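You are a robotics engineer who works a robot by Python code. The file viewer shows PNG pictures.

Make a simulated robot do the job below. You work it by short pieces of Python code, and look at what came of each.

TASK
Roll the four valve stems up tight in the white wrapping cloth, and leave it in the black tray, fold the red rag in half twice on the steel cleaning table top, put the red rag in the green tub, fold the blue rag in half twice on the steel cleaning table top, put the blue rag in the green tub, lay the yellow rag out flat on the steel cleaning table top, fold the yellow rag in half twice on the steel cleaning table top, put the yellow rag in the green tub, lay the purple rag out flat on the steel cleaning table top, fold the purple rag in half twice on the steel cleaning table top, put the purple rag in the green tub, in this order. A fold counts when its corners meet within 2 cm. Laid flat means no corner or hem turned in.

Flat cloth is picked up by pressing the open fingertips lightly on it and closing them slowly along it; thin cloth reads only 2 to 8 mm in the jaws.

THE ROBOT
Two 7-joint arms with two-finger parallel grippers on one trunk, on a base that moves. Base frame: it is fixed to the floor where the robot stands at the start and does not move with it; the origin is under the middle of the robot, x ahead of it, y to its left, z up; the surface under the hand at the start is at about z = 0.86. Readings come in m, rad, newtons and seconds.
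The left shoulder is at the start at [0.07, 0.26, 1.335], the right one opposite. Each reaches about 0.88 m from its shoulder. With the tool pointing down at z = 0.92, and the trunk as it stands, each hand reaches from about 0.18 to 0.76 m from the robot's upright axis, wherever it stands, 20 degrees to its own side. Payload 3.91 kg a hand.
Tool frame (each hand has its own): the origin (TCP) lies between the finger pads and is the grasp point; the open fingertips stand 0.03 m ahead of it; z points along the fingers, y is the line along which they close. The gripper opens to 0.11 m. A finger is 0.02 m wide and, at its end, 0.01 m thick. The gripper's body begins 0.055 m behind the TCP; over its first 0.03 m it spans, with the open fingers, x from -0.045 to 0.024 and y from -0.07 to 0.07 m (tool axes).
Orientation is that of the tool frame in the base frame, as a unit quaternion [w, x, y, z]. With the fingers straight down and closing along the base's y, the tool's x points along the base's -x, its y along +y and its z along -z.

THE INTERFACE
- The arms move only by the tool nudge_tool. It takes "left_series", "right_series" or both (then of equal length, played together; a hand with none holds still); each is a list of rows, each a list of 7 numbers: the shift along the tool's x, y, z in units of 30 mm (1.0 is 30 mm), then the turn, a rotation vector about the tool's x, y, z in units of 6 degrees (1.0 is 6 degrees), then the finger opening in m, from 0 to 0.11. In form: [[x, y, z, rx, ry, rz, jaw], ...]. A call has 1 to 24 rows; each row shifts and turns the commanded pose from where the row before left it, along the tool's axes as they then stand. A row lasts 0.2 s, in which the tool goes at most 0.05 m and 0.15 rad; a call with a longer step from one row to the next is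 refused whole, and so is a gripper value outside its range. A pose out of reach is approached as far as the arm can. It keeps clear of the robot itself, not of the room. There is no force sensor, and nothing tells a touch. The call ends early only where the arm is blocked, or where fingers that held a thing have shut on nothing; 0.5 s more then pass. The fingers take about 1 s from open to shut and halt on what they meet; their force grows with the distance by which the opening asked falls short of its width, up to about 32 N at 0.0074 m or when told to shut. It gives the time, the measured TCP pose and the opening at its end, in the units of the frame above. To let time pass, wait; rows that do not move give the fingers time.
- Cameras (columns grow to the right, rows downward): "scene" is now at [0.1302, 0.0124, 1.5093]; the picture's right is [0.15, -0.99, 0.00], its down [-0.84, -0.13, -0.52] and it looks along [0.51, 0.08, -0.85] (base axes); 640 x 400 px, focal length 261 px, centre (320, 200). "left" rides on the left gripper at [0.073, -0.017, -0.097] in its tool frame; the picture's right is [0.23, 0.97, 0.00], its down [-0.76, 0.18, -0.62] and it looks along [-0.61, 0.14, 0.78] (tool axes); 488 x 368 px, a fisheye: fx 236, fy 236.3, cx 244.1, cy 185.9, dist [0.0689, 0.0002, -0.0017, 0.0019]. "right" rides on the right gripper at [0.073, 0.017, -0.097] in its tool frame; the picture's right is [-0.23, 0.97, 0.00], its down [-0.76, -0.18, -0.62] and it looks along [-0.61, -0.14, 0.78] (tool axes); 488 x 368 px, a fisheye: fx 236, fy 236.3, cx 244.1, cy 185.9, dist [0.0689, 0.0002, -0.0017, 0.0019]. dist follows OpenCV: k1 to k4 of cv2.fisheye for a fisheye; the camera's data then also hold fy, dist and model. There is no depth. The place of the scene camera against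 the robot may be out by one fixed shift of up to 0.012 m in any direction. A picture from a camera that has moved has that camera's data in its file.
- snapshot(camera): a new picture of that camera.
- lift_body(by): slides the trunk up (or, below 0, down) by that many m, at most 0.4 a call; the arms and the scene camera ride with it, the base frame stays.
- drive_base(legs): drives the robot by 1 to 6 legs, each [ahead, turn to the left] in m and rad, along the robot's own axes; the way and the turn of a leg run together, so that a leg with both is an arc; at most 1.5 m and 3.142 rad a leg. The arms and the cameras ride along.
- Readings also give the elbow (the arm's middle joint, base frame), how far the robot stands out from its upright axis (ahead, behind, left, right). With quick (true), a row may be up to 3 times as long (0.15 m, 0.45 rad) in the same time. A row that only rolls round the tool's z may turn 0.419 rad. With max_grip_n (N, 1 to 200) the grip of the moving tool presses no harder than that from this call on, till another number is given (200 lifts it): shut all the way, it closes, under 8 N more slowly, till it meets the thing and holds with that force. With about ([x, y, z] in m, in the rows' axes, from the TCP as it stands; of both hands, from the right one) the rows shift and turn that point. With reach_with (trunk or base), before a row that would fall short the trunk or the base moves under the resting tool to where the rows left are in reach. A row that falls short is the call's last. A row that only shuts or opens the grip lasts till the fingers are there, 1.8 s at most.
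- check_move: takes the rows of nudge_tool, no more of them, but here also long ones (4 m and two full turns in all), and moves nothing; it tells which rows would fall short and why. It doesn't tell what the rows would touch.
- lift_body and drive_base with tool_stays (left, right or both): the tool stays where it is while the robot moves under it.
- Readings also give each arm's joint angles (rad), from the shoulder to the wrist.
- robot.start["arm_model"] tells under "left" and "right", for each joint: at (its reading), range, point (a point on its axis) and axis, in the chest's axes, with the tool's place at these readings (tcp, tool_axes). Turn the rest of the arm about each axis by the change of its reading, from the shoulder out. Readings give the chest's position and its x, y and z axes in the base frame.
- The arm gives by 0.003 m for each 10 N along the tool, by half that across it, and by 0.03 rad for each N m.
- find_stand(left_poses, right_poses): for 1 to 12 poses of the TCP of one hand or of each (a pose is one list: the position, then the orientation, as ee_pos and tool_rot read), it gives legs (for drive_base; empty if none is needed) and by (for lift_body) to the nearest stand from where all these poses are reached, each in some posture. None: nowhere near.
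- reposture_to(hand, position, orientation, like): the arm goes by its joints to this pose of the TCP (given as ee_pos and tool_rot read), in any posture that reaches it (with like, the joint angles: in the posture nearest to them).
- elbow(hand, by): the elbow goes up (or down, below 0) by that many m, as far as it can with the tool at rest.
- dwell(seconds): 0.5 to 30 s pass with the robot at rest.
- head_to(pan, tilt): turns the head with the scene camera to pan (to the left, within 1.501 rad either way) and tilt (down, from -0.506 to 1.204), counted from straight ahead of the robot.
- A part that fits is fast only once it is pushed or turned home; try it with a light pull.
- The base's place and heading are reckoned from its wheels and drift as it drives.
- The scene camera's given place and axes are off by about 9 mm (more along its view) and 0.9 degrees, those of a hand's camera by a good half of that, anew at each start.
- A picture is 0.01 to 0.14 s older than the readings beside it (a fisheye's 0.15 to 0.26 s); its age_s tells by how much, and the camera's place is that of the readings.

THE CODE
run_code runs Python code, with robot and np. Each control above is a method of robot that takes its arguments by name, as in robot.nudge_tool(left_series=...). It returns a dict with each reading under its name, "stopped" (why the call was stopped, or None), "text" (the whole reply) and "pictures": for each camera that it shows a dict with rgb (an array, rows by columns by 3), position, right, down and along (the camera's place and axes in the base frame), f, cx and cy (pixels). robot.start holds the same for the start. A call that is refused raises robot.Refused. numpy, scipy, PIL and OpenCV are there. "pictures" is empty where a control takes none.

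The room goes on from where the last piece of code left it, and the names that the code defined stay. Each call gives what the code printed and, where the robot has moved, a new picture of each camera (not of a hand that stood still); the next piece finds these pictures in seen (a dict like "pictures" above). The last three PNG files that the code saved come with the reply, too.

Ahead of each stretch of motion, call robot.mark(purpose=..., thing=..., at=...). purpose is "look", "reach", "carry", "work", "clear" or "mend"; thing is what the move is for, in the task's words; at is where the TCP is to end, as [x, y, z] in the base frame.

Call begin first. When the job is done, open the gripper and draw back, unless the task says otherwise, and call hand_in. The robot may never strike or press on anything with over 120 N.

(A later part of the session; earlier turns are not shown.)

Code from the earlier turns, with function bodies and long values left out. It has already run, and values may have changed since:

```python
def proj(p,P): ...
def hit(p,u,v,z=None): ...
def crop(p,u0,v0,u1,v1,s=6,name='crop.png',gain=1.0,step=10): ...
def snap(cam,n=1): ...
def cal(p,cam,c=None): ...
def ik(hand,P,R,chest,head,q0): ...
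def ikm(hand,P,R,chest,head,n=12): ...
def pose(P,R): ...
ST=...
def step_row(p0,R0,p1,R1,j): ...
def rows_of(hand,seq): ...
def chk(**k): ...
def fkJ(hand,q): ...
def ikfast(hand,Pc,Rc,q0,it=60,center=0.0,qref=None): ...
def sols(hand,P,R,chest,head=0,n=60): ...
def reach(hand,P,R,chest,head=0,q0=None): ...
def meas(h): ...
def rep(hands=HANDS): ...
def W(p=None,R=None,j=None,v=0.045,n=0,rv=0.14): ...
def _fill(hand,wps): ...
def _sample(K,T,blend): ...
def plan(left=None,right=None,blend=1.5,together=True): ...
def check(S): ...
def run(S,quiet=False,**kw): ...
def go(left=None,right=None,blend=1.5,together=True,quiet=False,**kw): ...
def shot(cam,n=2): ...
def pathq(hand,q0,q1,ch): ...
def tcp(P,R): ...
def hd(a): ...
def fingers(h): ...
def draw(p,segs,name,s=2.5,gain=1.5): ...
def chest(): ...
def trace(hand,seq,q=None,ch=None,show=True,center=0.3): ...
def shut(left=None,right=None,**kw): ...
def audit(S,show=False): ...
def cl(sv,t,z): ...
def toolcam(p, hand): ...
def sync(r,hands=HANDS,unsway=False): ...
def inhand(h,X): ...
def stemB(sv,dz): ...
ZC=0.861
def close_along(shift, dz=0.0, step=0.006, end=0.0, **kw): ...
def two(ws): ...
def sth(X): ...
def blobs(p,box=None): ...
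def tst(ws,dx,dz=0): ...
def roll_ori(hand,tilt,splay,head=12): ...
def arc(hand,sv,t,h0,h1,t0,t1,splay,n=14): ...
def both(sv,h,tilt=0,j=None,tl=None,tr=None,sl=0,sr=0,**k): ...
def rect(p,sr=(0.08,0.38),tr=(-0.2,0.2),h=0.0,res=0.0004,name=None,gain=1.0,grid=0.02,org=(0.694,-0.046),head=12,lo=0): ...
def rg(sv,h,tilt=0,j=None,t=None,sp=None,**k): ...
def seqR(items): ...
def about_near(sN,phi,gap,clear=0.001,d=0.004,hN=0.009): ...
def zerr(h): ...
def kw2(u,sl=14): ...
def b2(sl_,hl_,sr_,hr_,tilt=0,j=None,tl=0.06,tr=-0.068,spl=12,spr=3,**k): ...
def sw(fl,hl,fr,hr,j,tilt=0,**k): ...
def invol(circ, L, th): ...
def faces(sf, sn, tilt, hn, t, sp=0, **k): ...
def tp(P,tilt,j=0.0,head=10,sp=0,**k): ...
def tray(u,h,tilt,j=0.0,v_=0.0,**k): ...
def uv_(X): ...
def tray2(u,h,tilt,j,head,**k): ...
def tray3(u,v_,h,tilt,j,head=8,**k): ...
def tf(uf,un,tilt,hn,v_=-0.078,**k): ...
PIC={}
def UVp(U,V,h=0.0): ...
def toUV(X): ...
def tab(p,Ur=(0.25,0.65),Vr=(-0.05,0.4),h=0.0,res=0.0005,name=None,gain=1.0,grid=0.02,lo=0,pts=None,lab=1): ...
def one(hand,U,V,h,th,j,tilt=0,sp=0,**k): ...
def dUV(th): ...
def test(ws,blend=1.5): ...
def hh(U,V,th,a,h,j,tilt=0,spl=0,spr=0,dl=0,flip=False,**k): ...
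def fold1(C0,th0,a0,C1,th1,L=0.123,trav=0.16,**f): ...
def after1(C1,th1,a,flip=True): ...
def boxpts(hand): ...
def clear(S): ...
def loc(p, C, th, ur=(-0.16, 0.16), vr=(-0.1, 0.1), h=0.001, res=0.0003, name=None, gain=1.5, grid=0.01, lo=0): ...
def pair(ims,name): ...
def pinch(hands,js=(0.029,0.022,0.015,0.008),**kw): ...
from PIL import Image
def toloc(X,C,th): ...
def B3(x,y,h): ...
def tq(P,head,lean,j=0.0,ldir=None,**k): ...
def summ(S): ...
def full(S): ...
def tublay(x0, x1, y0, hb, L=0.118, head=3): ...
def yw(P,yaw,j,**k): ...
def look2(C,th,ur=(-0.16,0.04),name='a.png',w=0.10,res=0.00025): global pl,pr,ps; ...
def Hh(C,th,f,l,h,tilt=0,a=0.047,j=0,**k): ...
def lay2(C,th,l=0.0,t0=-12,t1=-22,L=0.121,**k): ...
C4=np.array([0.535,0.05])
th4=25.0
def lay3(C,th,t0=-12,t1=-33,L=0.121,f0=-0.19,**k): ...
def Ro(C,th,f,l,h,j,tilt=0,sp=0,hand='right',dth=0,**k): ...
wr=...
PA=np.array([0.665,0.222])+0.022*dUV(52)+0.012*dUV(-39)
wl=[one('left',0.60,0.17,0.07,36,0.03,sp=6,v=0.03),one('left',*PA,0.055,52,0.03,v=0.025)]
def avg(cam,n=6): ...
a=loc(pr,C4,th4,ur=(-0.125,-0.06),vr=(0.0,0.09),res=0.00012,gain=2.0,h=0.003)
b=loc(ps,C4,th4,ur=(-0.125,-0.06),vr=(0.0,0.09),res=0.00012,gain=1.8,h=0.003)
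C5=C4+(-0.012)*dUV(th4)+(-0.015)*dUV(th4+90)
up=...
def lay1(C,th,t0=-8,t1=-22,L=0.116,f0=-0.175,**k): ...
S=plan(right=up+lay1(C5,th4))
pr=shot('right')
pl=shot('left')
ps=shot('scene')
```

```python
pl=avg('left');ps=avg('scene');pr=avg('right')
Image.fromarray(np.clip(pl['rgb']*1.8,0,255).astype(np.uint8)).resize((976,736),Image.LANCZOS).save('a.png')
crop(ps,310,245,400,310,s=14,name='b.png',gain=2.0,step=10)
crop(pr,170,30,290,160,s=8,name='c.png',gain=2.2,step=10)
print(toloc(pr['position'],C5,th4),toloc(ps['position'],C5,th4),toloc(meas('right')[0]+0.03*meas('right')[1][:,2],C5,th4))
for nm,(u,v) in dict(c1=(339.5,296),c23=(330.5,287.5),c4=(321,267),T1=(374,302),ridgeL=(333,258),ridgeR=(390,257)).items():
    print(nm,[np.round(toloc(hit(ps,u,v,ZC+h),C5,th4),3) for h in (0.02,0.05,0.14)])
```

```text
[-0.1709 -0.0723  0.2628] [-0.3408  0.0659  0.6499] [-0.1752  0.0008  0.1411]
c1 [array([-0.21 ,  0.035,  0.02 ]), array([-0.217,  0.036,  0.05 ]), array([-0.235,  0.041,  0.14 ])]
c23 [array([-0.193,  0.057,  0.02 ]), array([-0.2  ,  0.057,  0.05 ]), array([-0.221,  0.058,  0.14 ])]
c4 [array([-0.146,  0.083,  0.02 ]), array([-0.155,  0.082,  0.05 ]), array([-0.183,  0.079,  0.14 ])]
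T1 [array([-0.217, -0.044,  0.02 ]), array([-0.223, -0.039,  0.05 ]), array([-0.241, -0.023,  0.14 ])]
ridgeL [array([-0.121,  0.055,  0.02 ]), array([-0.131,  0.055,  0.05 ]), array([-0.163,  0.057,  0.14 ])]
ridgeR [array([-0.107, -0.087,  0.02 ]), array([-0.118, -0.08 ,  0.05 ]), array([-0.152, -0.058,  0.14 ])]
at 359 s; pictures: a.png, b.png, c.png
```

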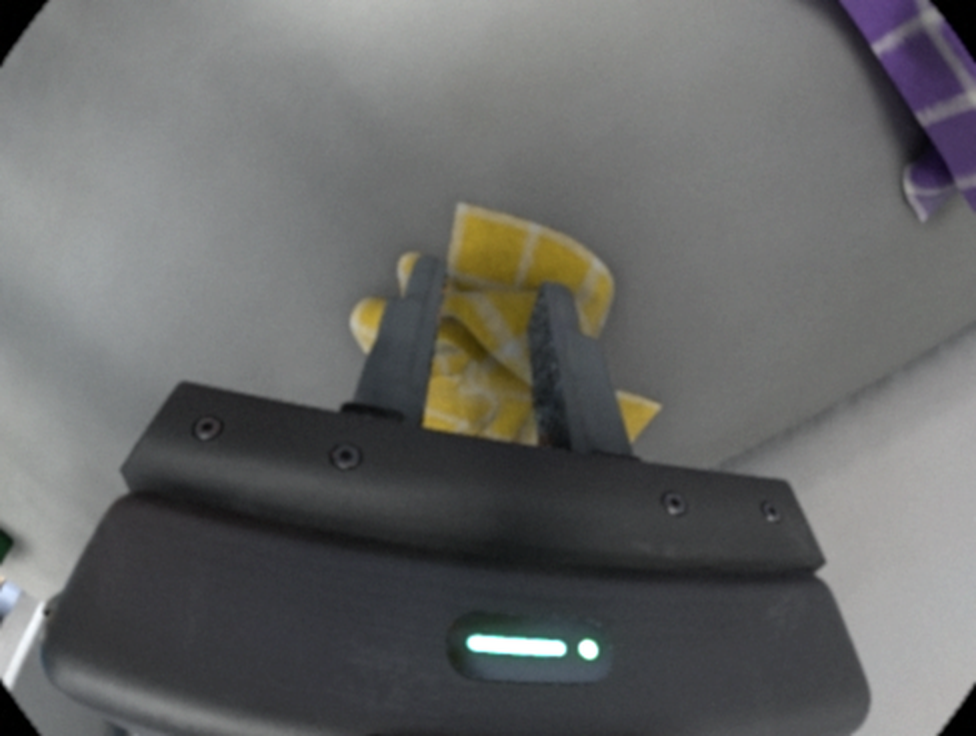

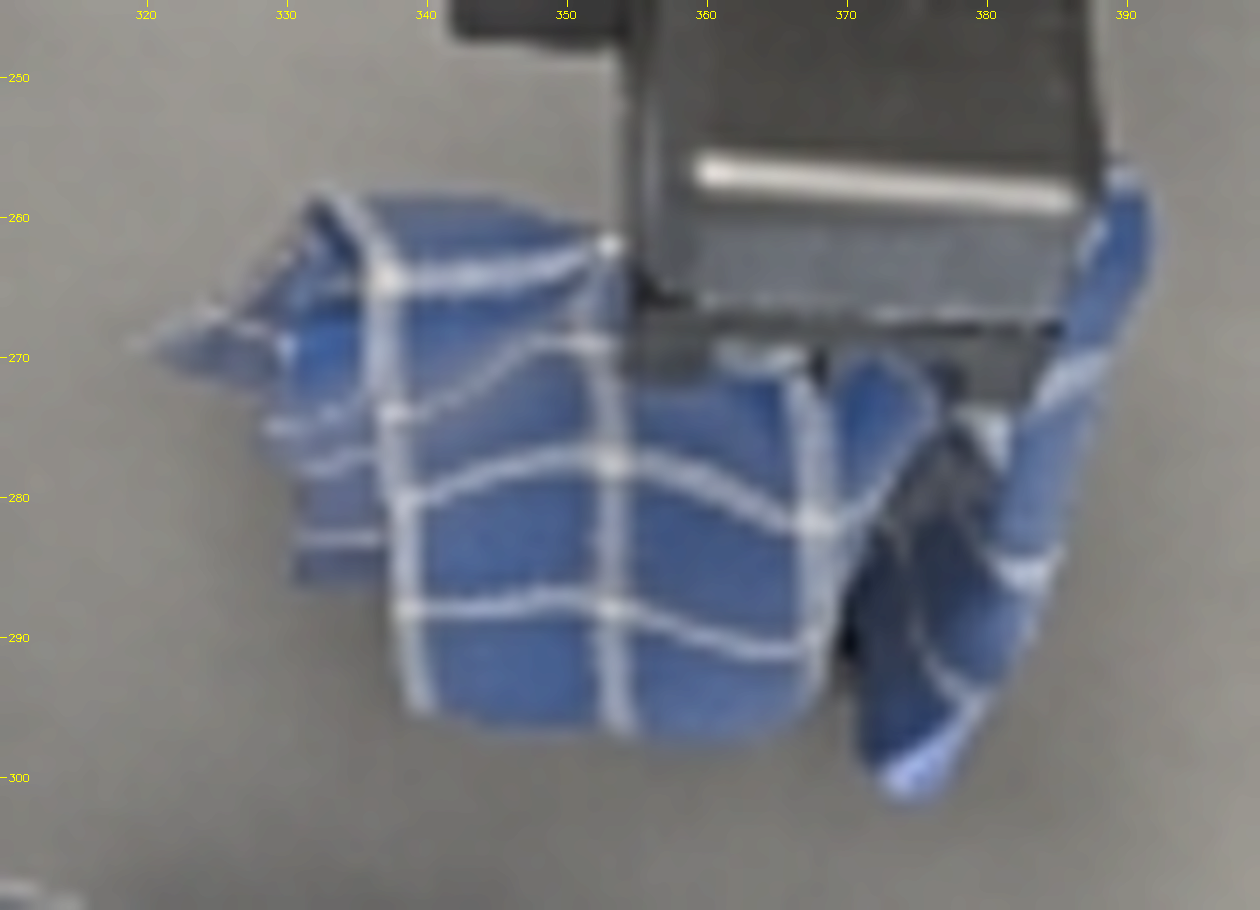

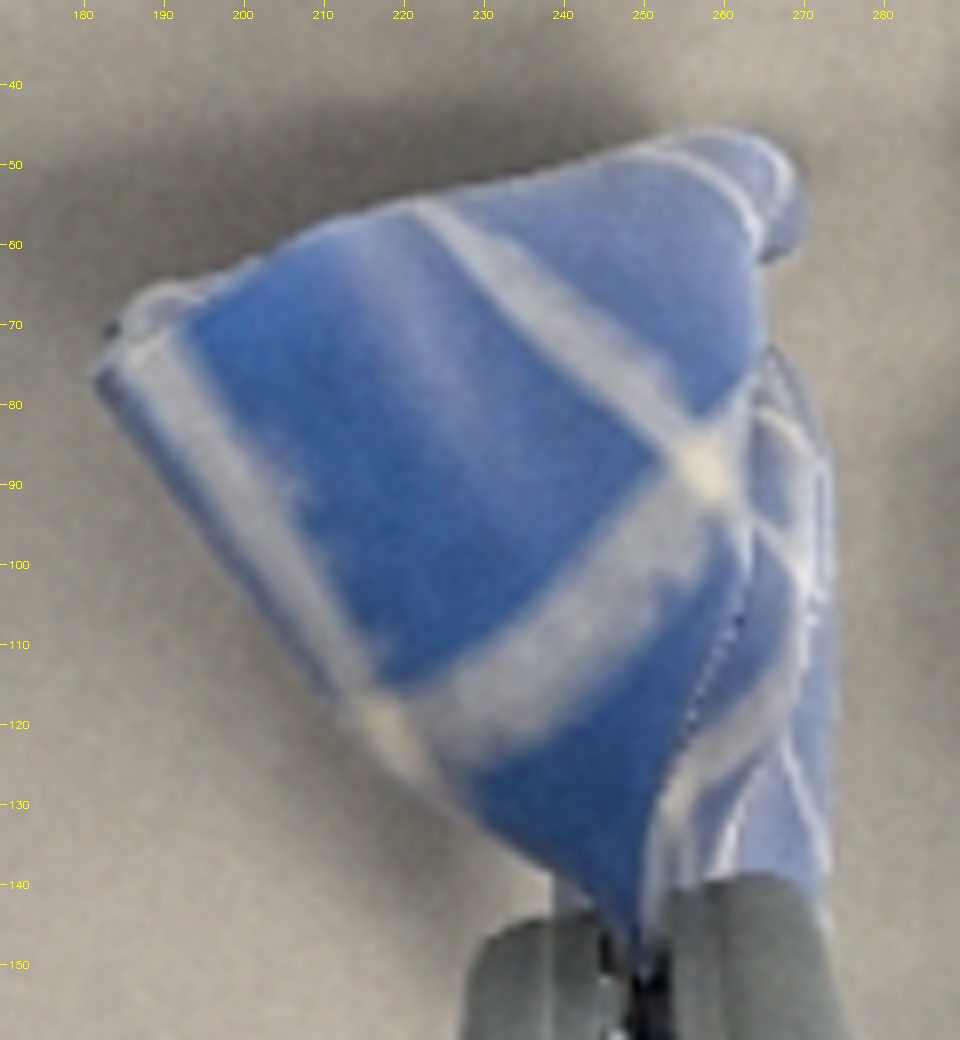

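```python
ws=[Ro(C5,th4,-0.172,0,0.132,0,tilt=-20,v=0.012),Ro(C5,th4,-0.13,-0.002,0.106,0,tilt=-24,v=0.018),Ro(C5,th4,-0.07,-0.006,0.068,0,tilt=-25,v=0.02),Ro(C5,th4,-0.02,-0.012,0.034,0,tilt=-24,v=0.018),Ro(C5,th4,0.016,-0.015,0.016,0,tilt=-16,v=0.012)]
S=plan(right=ws);full(S);print(clear(S).min())
assert 'short' not in check(S)
run(S)
def look1(C,th,ur=(-0.16,0.06),vr=(-0.11,0.11),name='a.png',res=0.0003):
    global pr,ps
    pr=shot('right');ps=shot('scene')
    pair([loc(pr,C,th,ur=ur,vr=vr,res=res,gain=1.8),loc(ps,C,th,ur=ur,vr=vr,res=res,gain=1.7)],name)
look1(C5,th4)
crop(pr,180,0,480,260,s=4,name='b.png',gain=1.8,step=20)
```

```text
right 16 min [ 1.48 -0.1  -2.19  1.13 -1.12  0.1   1.19] max [ 1.76  0.03 -1.97  2.19 -1.03  0.56  2.07] step 0.12 err 0.0000
every row is in reach
0.075
right p=[0.5358 0.1388 0.9056] err_mm=[-0.9  0.7 -0.2] rot_err=0.004 gap=0.0034 q=[ 1.5  -0.11 -2.22  1.15 -1.04  0.44  1.23]
t=362.6 stopped=None chest=[0.0562, -0.0013, 1.3353]
at 363 s; pictures: scene, right, a.png, b.png
```

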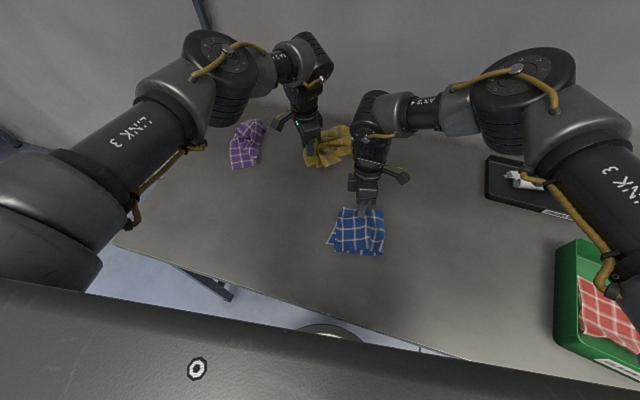

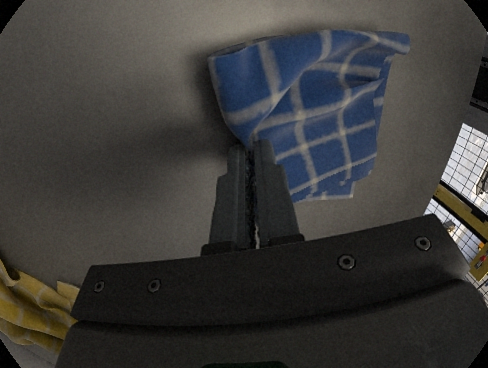

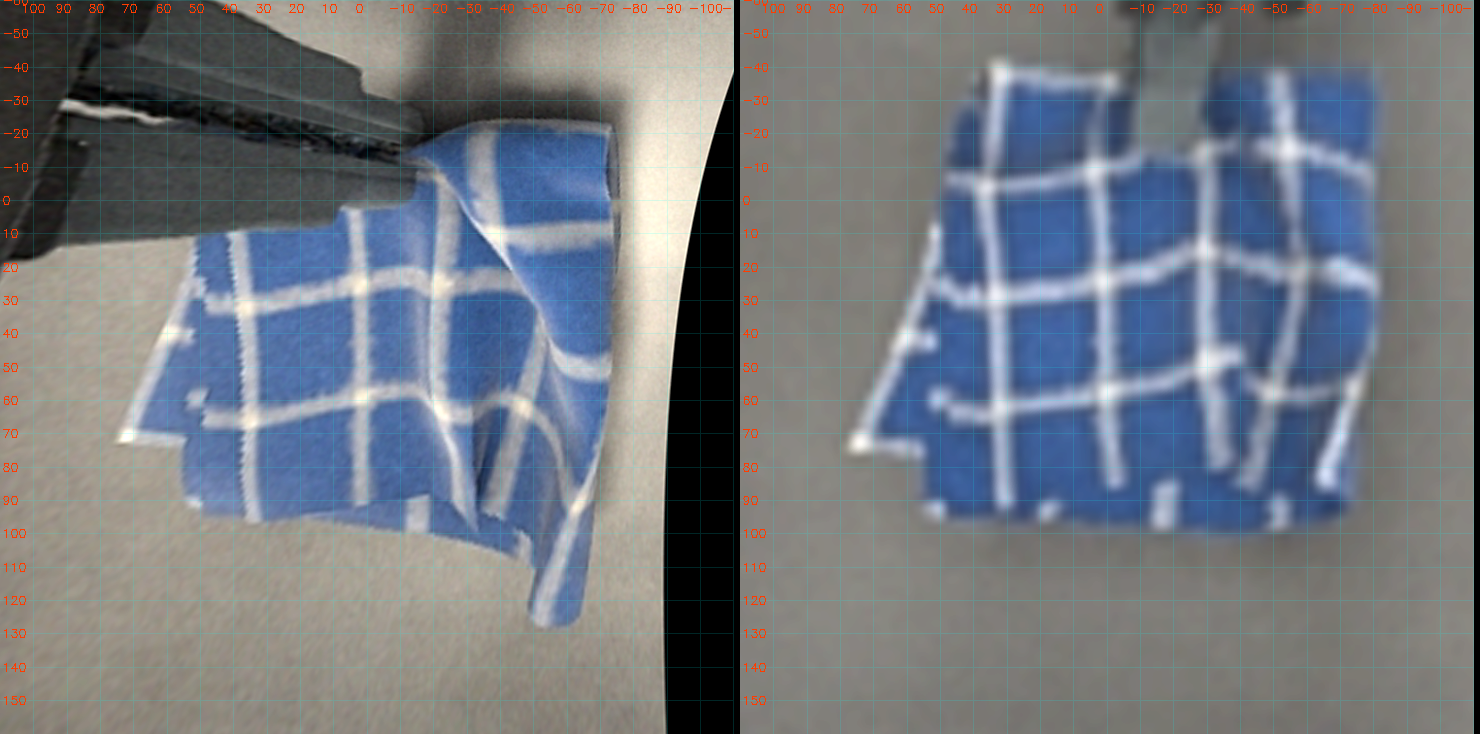

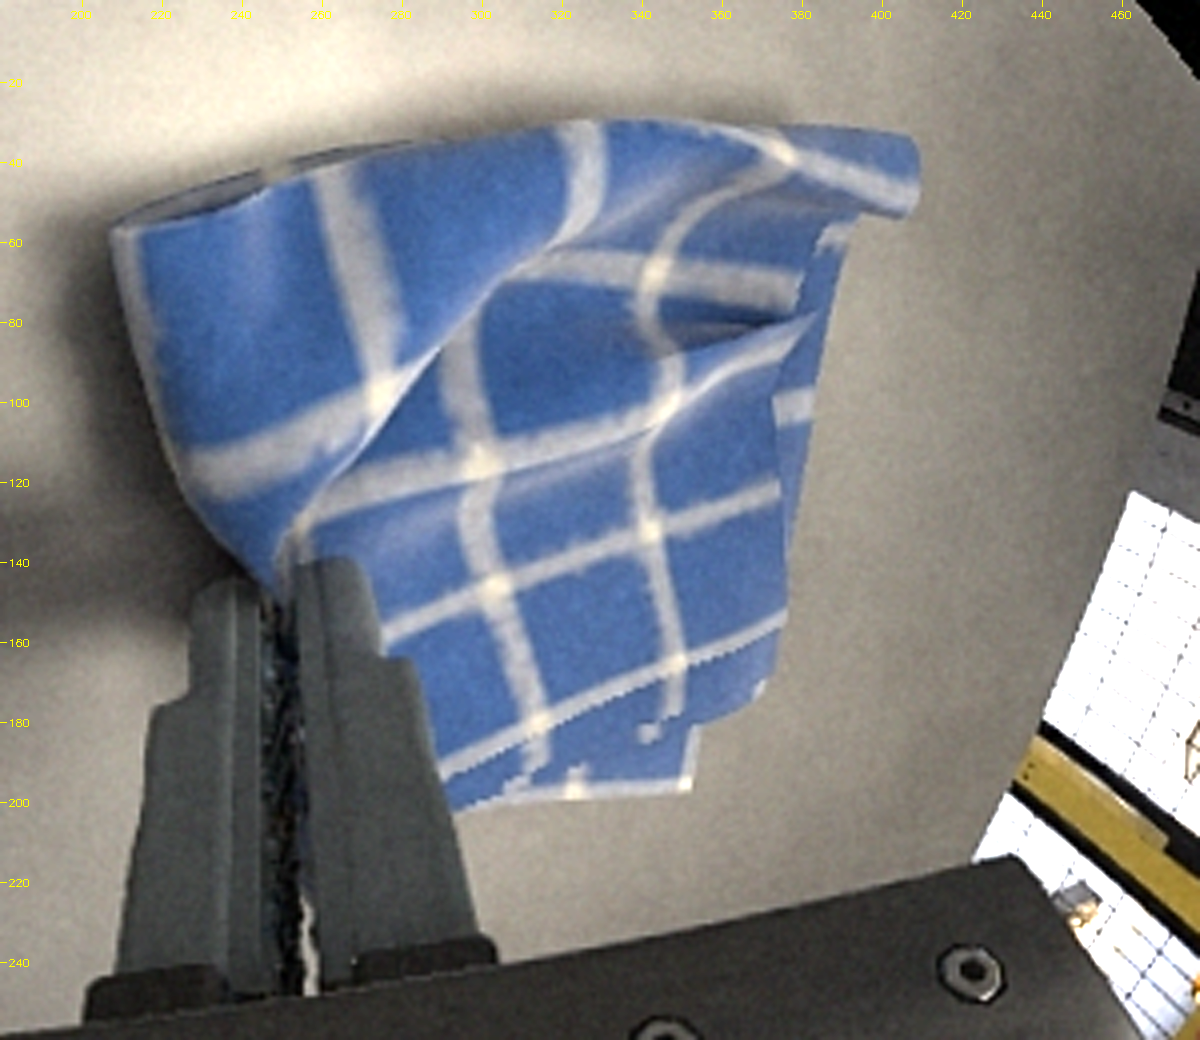

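```python
wr=[Ro(C5,th4,0.016,-0.015,0.014,0.022,tilt=-16,n=2.5),Ro(C5,th4,0.02,-0.018,0.05,0.03,tilt=-10,v=0.02),Ro(C5,th4,-0.03,-0.17,0.085,0.04,tilt=0,sp=20,v=0.035)]
wl=[W(n=4),one('left',0.56,0.23,0.07,38,0.028,v=0.035),Ro(C5,th4,-0.065,0.066,0.035,0.026,hand='left',v=0.03)]
S=plan(left=wl,right=wr,together=False);full(S);print(clear(S))
assert 'short' not in check(S) and clear(S).min()>0.025
robot.mark(purpose='mend',thing='blue rag',at=[float(x) for x in wl[-1]['p']])
run(S)
pl=shot('left');ps=shot('scene');pr=shot('right')
pair([loc(pl,C5,th4,ur=(-0.13,0.05),vr=(0.0,0.11),res=0.0002,gain=1.9),loc(pr,C5,th4,ur=(-0.13,0.05),vr=(-0.10,0.09),res=0.0002,gain=1.8)],'a.png')
```

```text
left 16 min [ 1.5  -0.04 -2.24  0.66 -1.14 -0.17  1.38] max [ 1.59  0.3  -2.02  1.82 -1.07  0.46  1.86] step 0.25 err 0.0000
right 16 min [ 1.44 -0.1  -2.16  1.12 -1.12 -0.03  1.05] max [ 1.56  0.76 -1.8   1.94 -0.99  0.41  1.31] step 0.16 err 0.0000
every row is in reach
[0.076 0.076 0.076 0.072 0.074 0.1   0.143 0.191 0.23  0.249 0.246 0.23  0.214 0.197 0.18  0.173]
left p=[0.4222 0.1731 0.9256] err_mm=[ 0.6 -0.7 -0.4] rot_err=0.007 gap=0.0262 q=[ 1.45  0.04 -1.97  1.81 -1.2  -0.21  1.84]
right p=[ 0.557  -0.0341  0.9735] err_mm=[-0.4  0.5 -0.7] rot_err=0.004 gap=0.0405 q=[ 1.64  0.7  -2.13  1.96 -0.76  0.01  1.11]
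t=366.4 stopped=None chest=[0.0565, -0.0017, 1.3366]
at 366 s; pictures: scene, right, left, a.png
```

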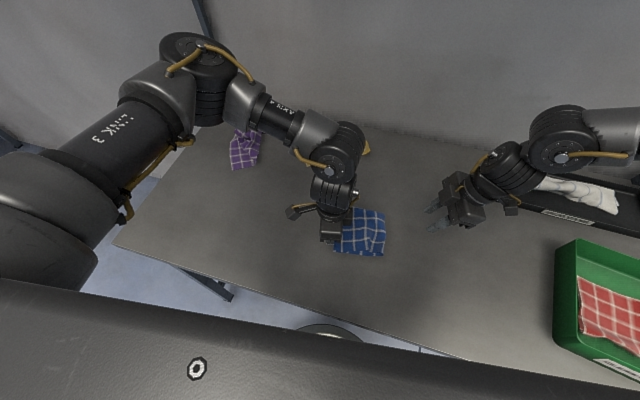

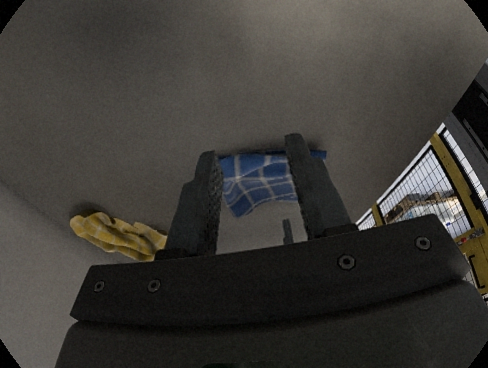

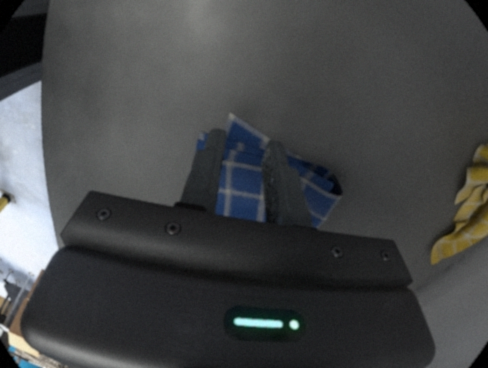

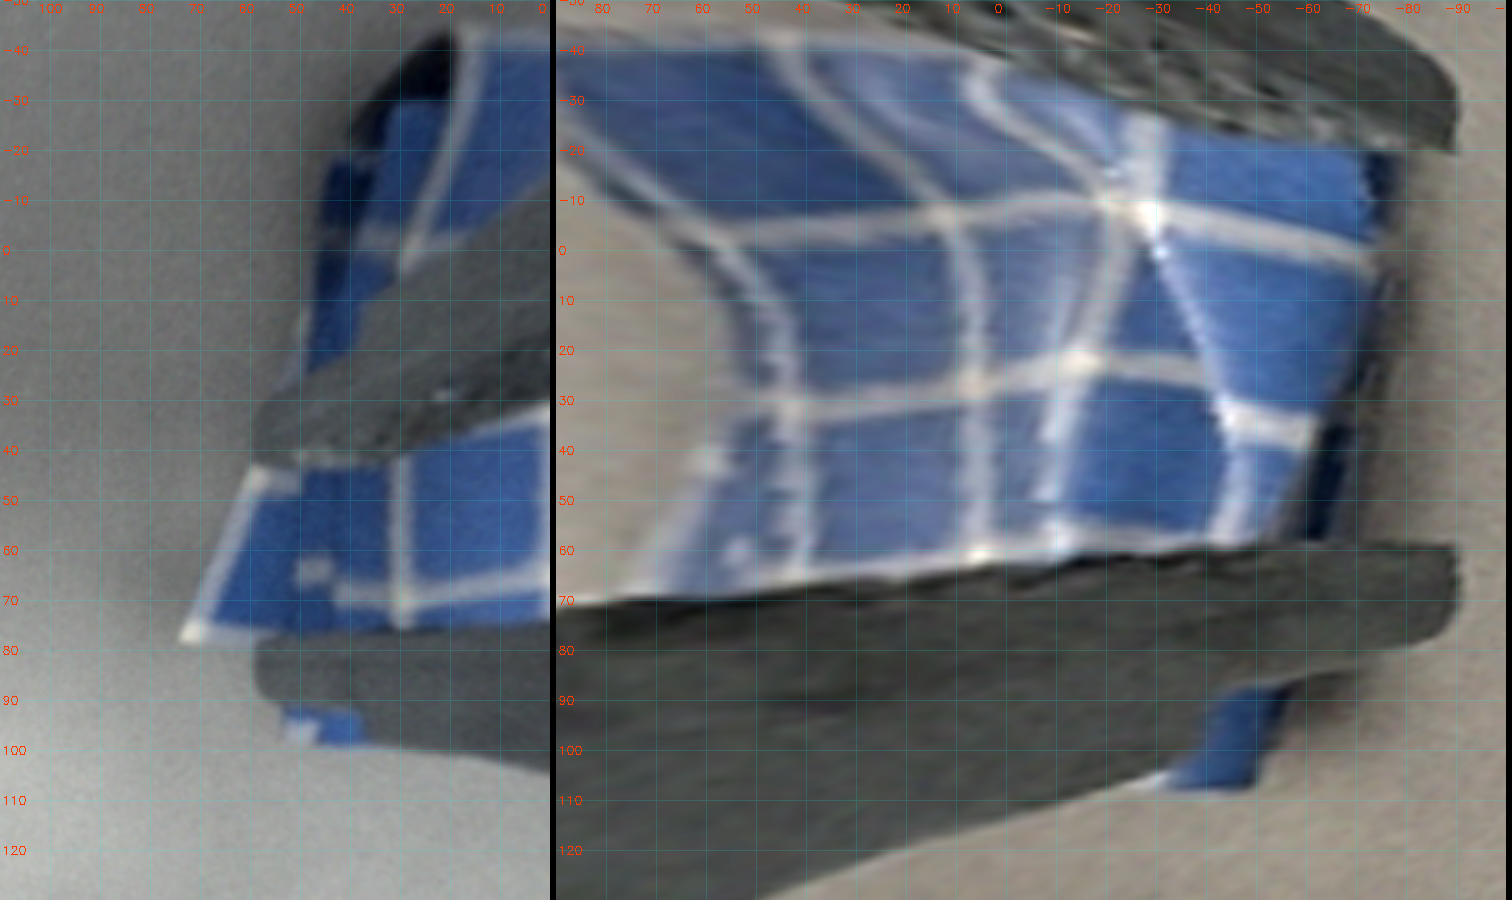

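```python
wl=[Ro(C5,th4,-0.063,0.0645,0.010,0.026,hand='left',v=0.012),Ro(C5,th4,-0.063,0.0645,-0.0015,0.026,hand='left',v=0.005)]
robot.mark(purpose='mend',thing='blue rag',at=[float(x) for x in wl[-1]['p']])
go(left=wl)
pinch(['left'],js=(0.021,0.016,0.011,0.006))
pl=shot('left');ps=shot('scene');pr=shot('right')
loc(pl,C5,th4,ur=(-0.13,0.05),vr=(0.0,0.11),res=0.0002,gain=1.9,name='a.png')
crop(pr,200,130,340,230,s=8,name='b.png',gain=2.0,step=20)
```

```text
left p=[0.425  0.1732 0.8921] err_mm=[ 1.  -0.1  2.6] rot_err=0.005 gap=0.0262 q=[ 1.39  0.03 -2.    1.72 -1.16 -0.25  1.76]
t=367.8 stopped=None chest=[0.0555, -0.0015, 1.3367]
left p=[0.4254 0.1726 0.8921] err_mm=[ 1.4 -0.7  2.6] rot_err=0.005 gap=0.0058 q=[ 1.39  0.03 -2.    1.72 -1.16 -0.24  1.75]
t=375.2 stopped=None chest=[0.0557, -0.0017, 1.3366]
at 375 s; pictures: scene, left, a.png, b.png
```

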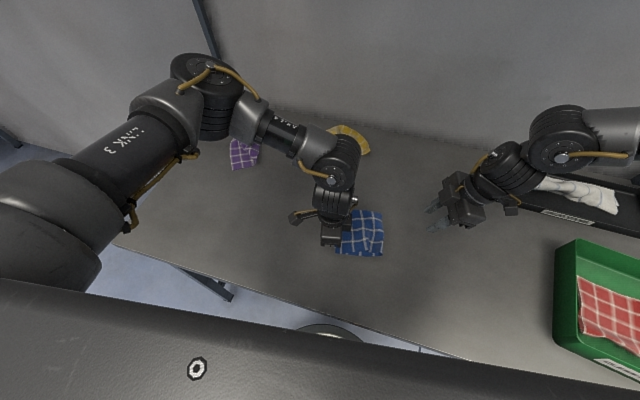

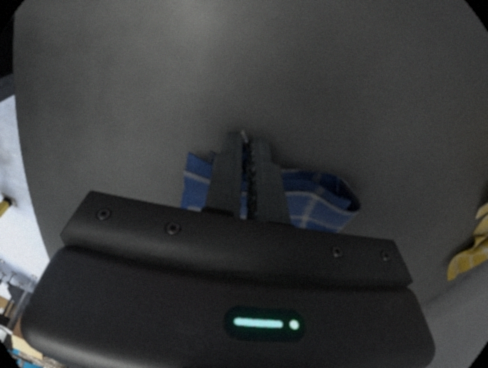

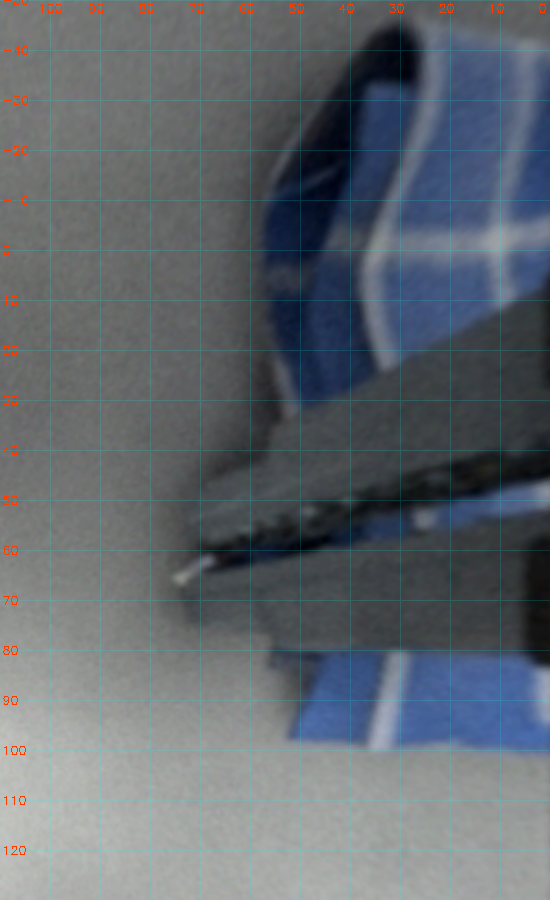

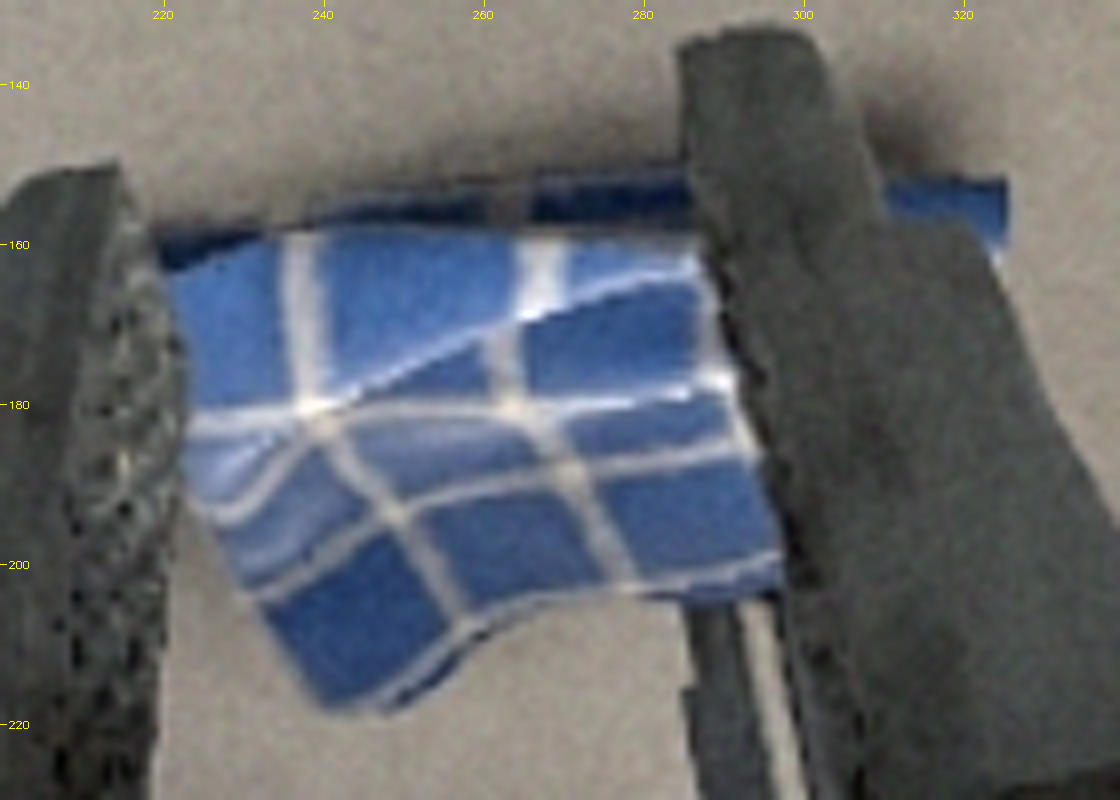

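```python
ST['jaw']['left']=0.0
wl=[Ro(C5,th4,-0.063,0.066,0.012,0,hand='left',v=0.008),Ro(C5,th4,-0.058,0.07,0.07,0,hand='left',v=0.02)]
robot.mark(purpose='mend',thing='blue rag',at=[0.56,0.27,1.28])
go(left=wl)
pl=shot('left');ps=shot('scene');pr=shot('right')
crop(pl,150,90,380,240,s=5,name='a.png',gain=2.0,step=20)
crop(pr,190,120,340,240,s=8,name='b.png',gain=2.0,step=20)
crop(ps,310,195,400,270,s=12,name='c.png',gain=1.8,step=10)
```

```text
left p=[0.4269 0.1805 0.9609] err_mm=[ 0.7  0.1 -0.1] rot_err=0.003 gap=0.0024 q=[ 1.53  0.07 -1.93  1.86 -1.23 -0.14  1.86]
t=377.1 stopped=None chest=[0.0565, -0.0013, 1.3359]
at 377 s; pictures: scene, left, a.png, b.png, c.png
```

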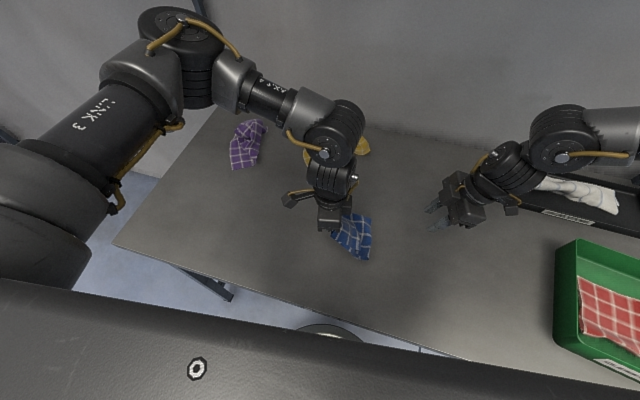

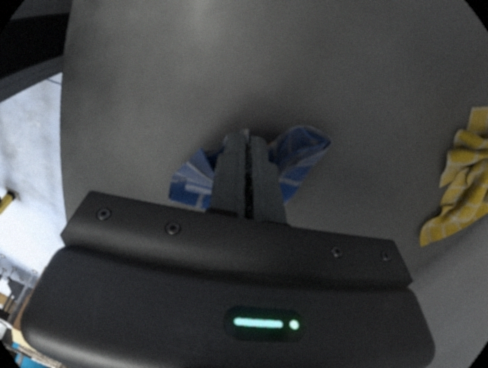

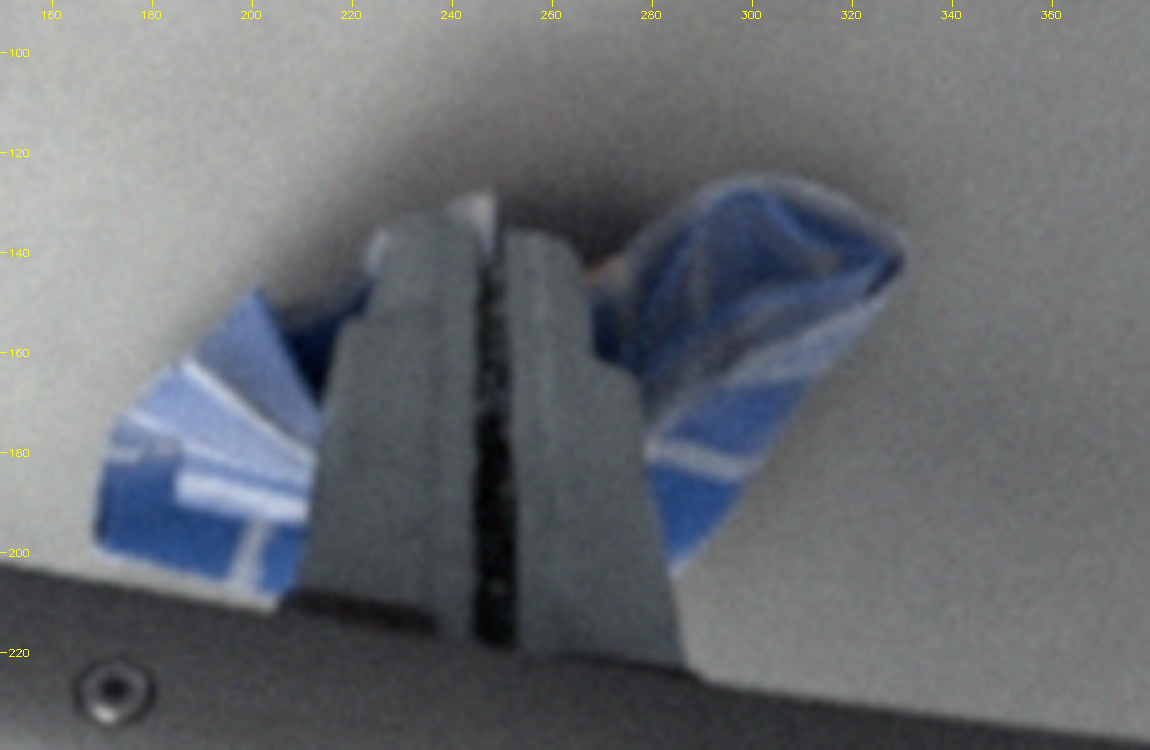

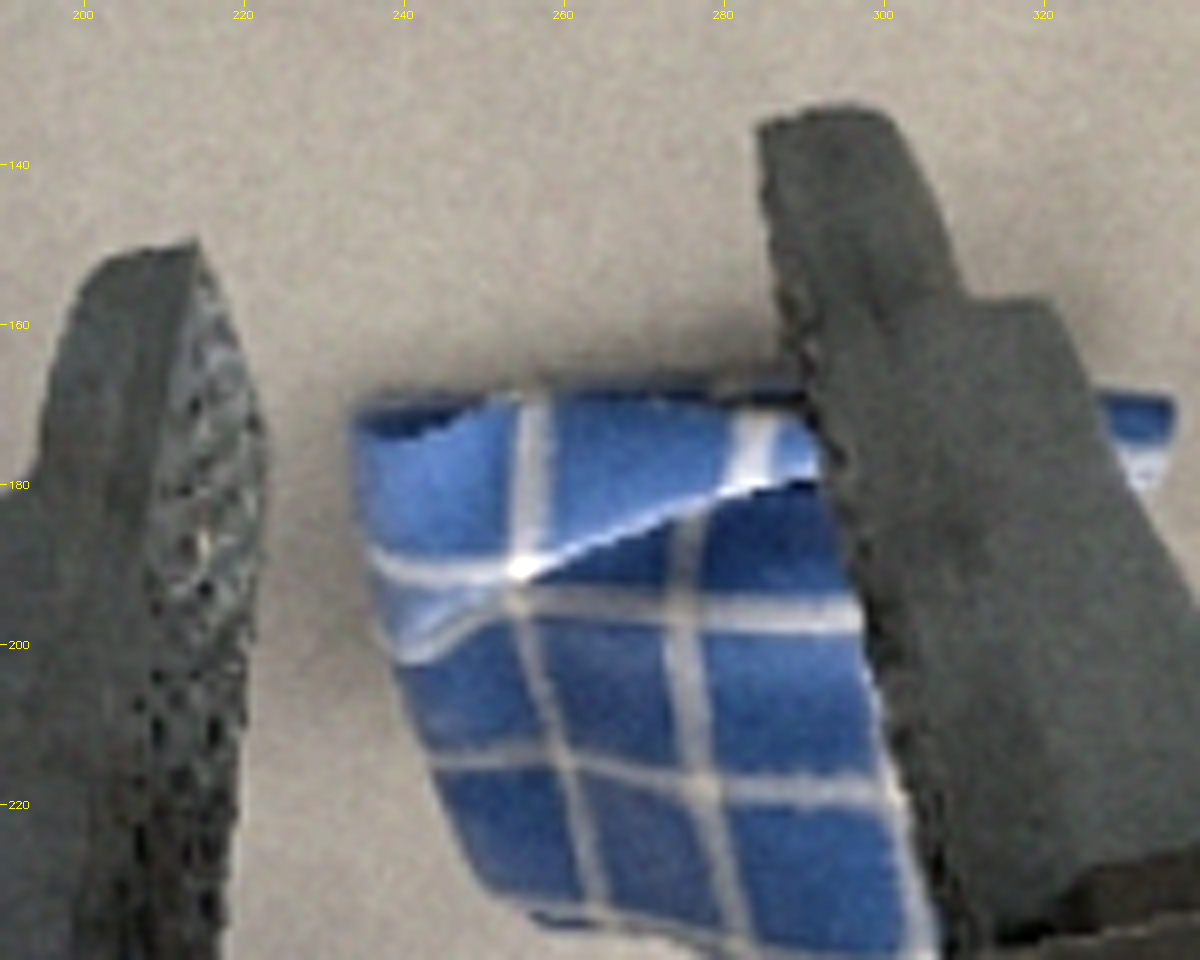

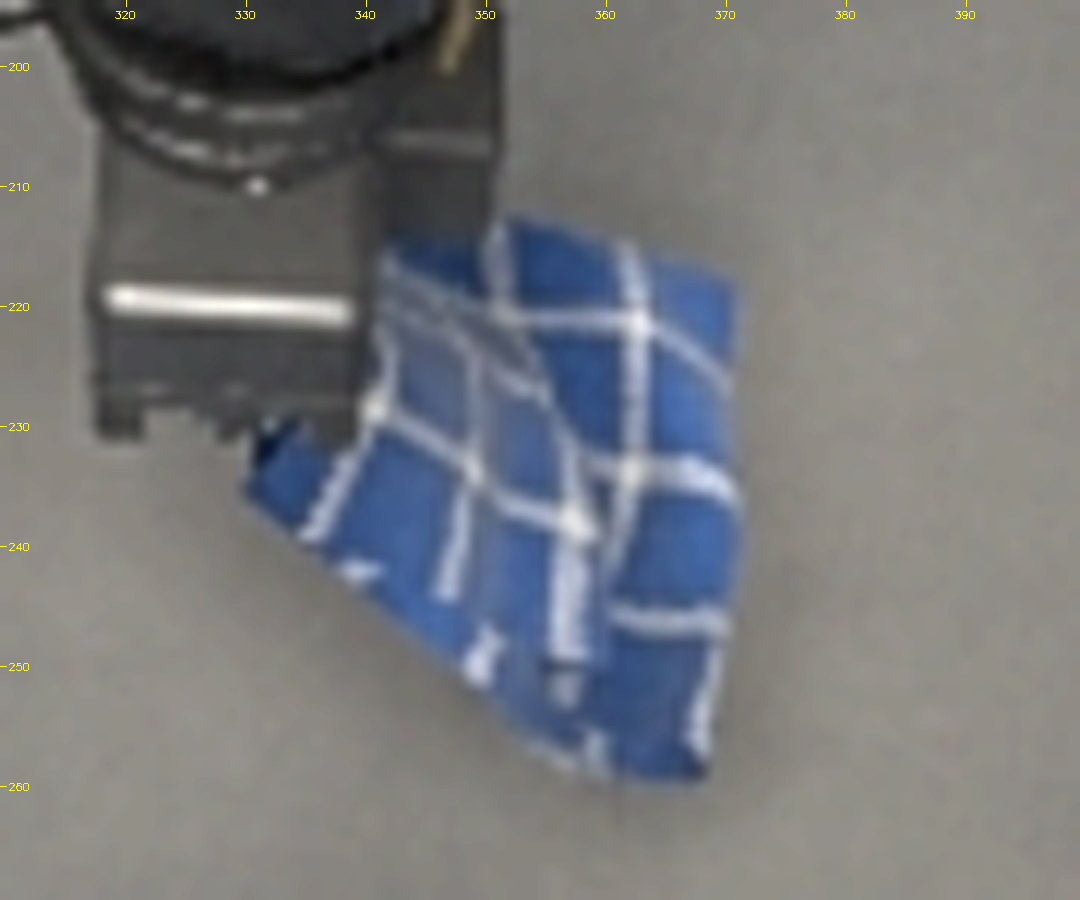

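```python
for spv in (0,15,30):
    wl=[one('left',0.485,0.10,0.17,24,0,tilt=14,sp=spv*0.3,v=0.03),one('left',0.54,0.12,0.30,22,0,tilt=38,sp=spv*0.7,v=0.03),one('left',0.57,0.13,0.40,21,0,tilt=58,sp=spv,v=0.025)]
    S=plan(left=wl);full(S)
```

```text
left 14 min [ 1.63 -0.14 -2.13  1.9  -1.23 -0.43  1.91] max [ 2.48  0.03 -2.04  2.31 -1.11 -0.11  2.41] step 0.08 err 0.0000
every row is in reach
left 14 min [ 1.63  0.04 -2.08  1.91 -1.11 -0.69  1.91] max [ 2.37  0.14 -2.03  2.41 -1.09 -0.12  2.13] step 0.07 err 0.0000
every row is in reach
left 14 min [ 1.62  0.04 -2.04  1.91 -1.11 -0.75  1.47] max [ 2.08  0.56 -1.78  2.42 -0.94 -0.13  2.  ] step 0.11 err 0.0000
every row is in reach
at 377 s; pictures: scene
```

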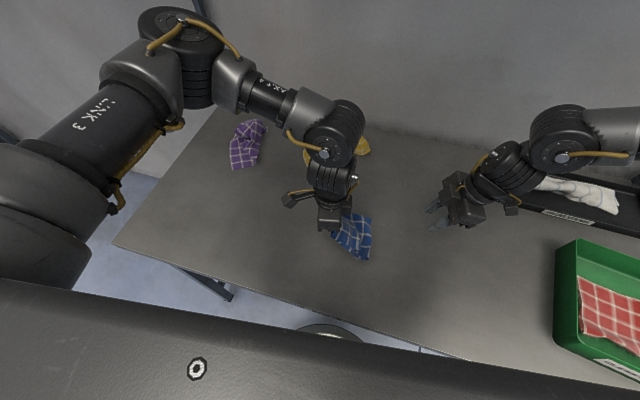

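```python
wl=[one('left',0.49,0.10,0.17,24,0,tilt=12,sp=4,v=0.03),one('left',0.55,0.115,0.30,22,0,tilt=32,sp=10,v=0.03),one('left',0.58,0.12,0.39,21,0,tilt=48,sp=15,v=0.025)]
S=plan(left=wl);full(S);assert 'short' not in check(S)
run(S)
pl=shot('left');ps=shot('scene');pr=shot('right')
crop(ps,240,60,440,260,s=5,name='a.png',gain=1.6,step=20)
```

```text
left 14 min [ 1.63  0.04 -2.04  1.9  -1.11 -0.46  1.91] max [ 2.27  0.25 -1.94  2.27 -1.08 -0.11  2.02] step 0.07 err 0.0000
every row is in reach
left p=[0.5196 0.2376 1.2704] err_mm=[0.1 0.1 0. ] rot_err=0.005 gap=0.0020 q=[ 2.18  0.28 -1.81  2.27 -1.23 -0.46  1.91]
t=380.4 stopped=None chest=[0.0565, -0.0014, 1.3354]
at 381 s; pictures: scene, left, a.png
```

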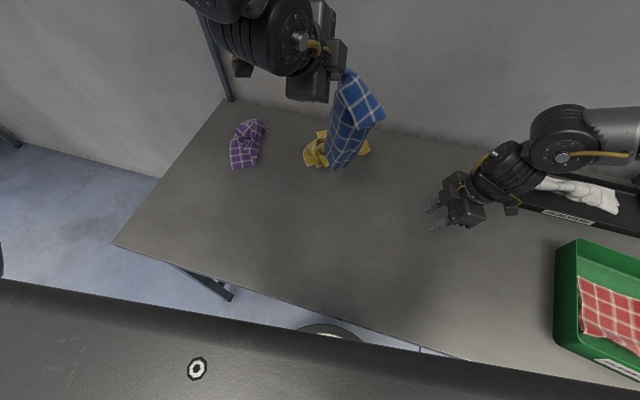

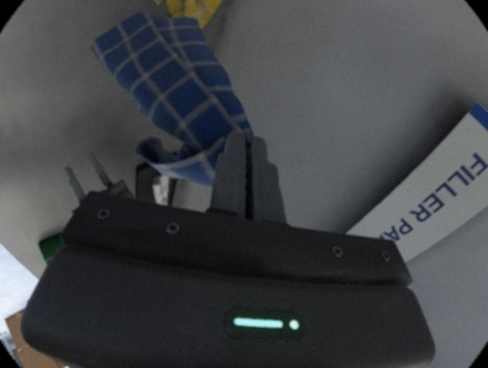

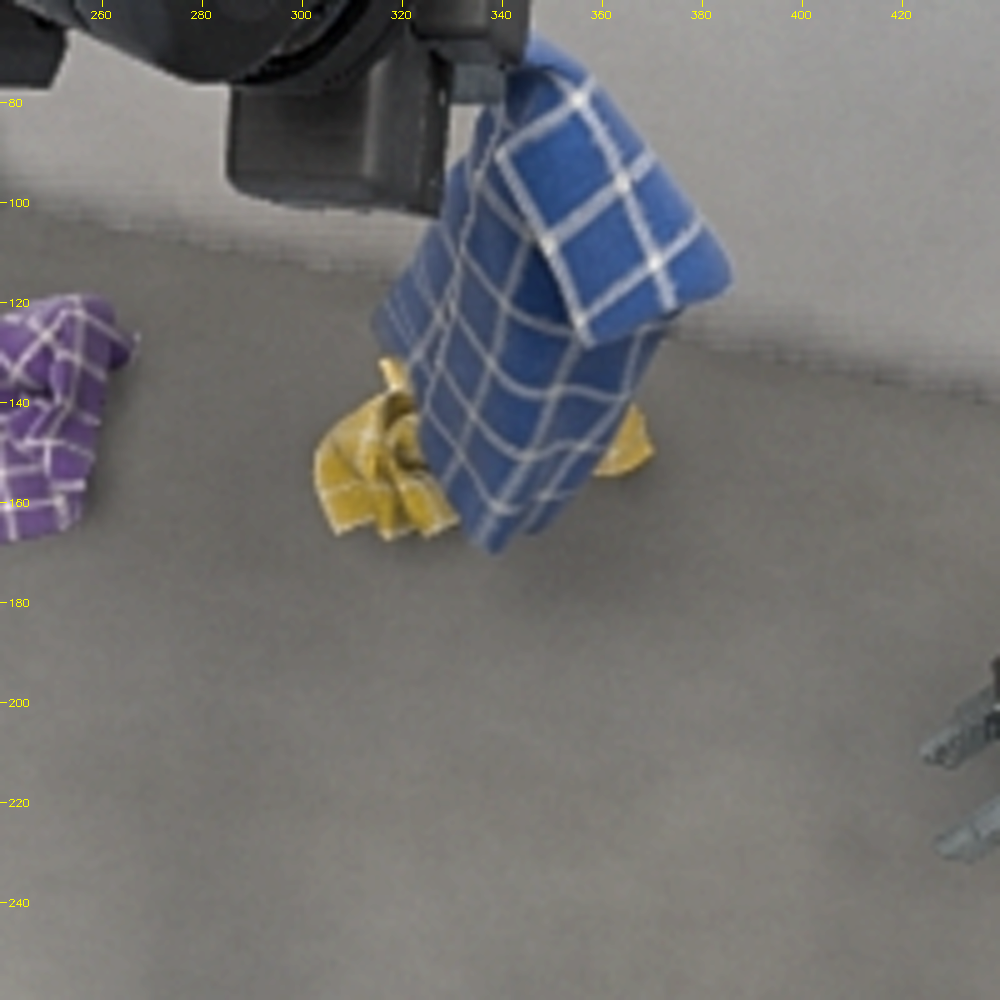

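```python
pl=avg('left');ps=avg('scene')
crop(ps,305,55,395,180,s=9,name='a.png',gain=1.9,step=10)
crop(pl,80,0,290,200,s=6,name='b.png',gain=2.6,step=20)
tipL=meas('left')[0]+0.03*meas('left')[1][:,2];print(toUV(tipL),proj(ps,tipL),proj(pl,tipL),toUV(pl['position']),toUV(ps['position']))
```

```text
[0.5802 0.1201 0.3901] [336.1768  73.3288] [243.3687 147.3102] [0.4721 0.21   0.4519] [0.1798 0.02   0.6519]
at 383 s; pictures: a.png, b.png
```

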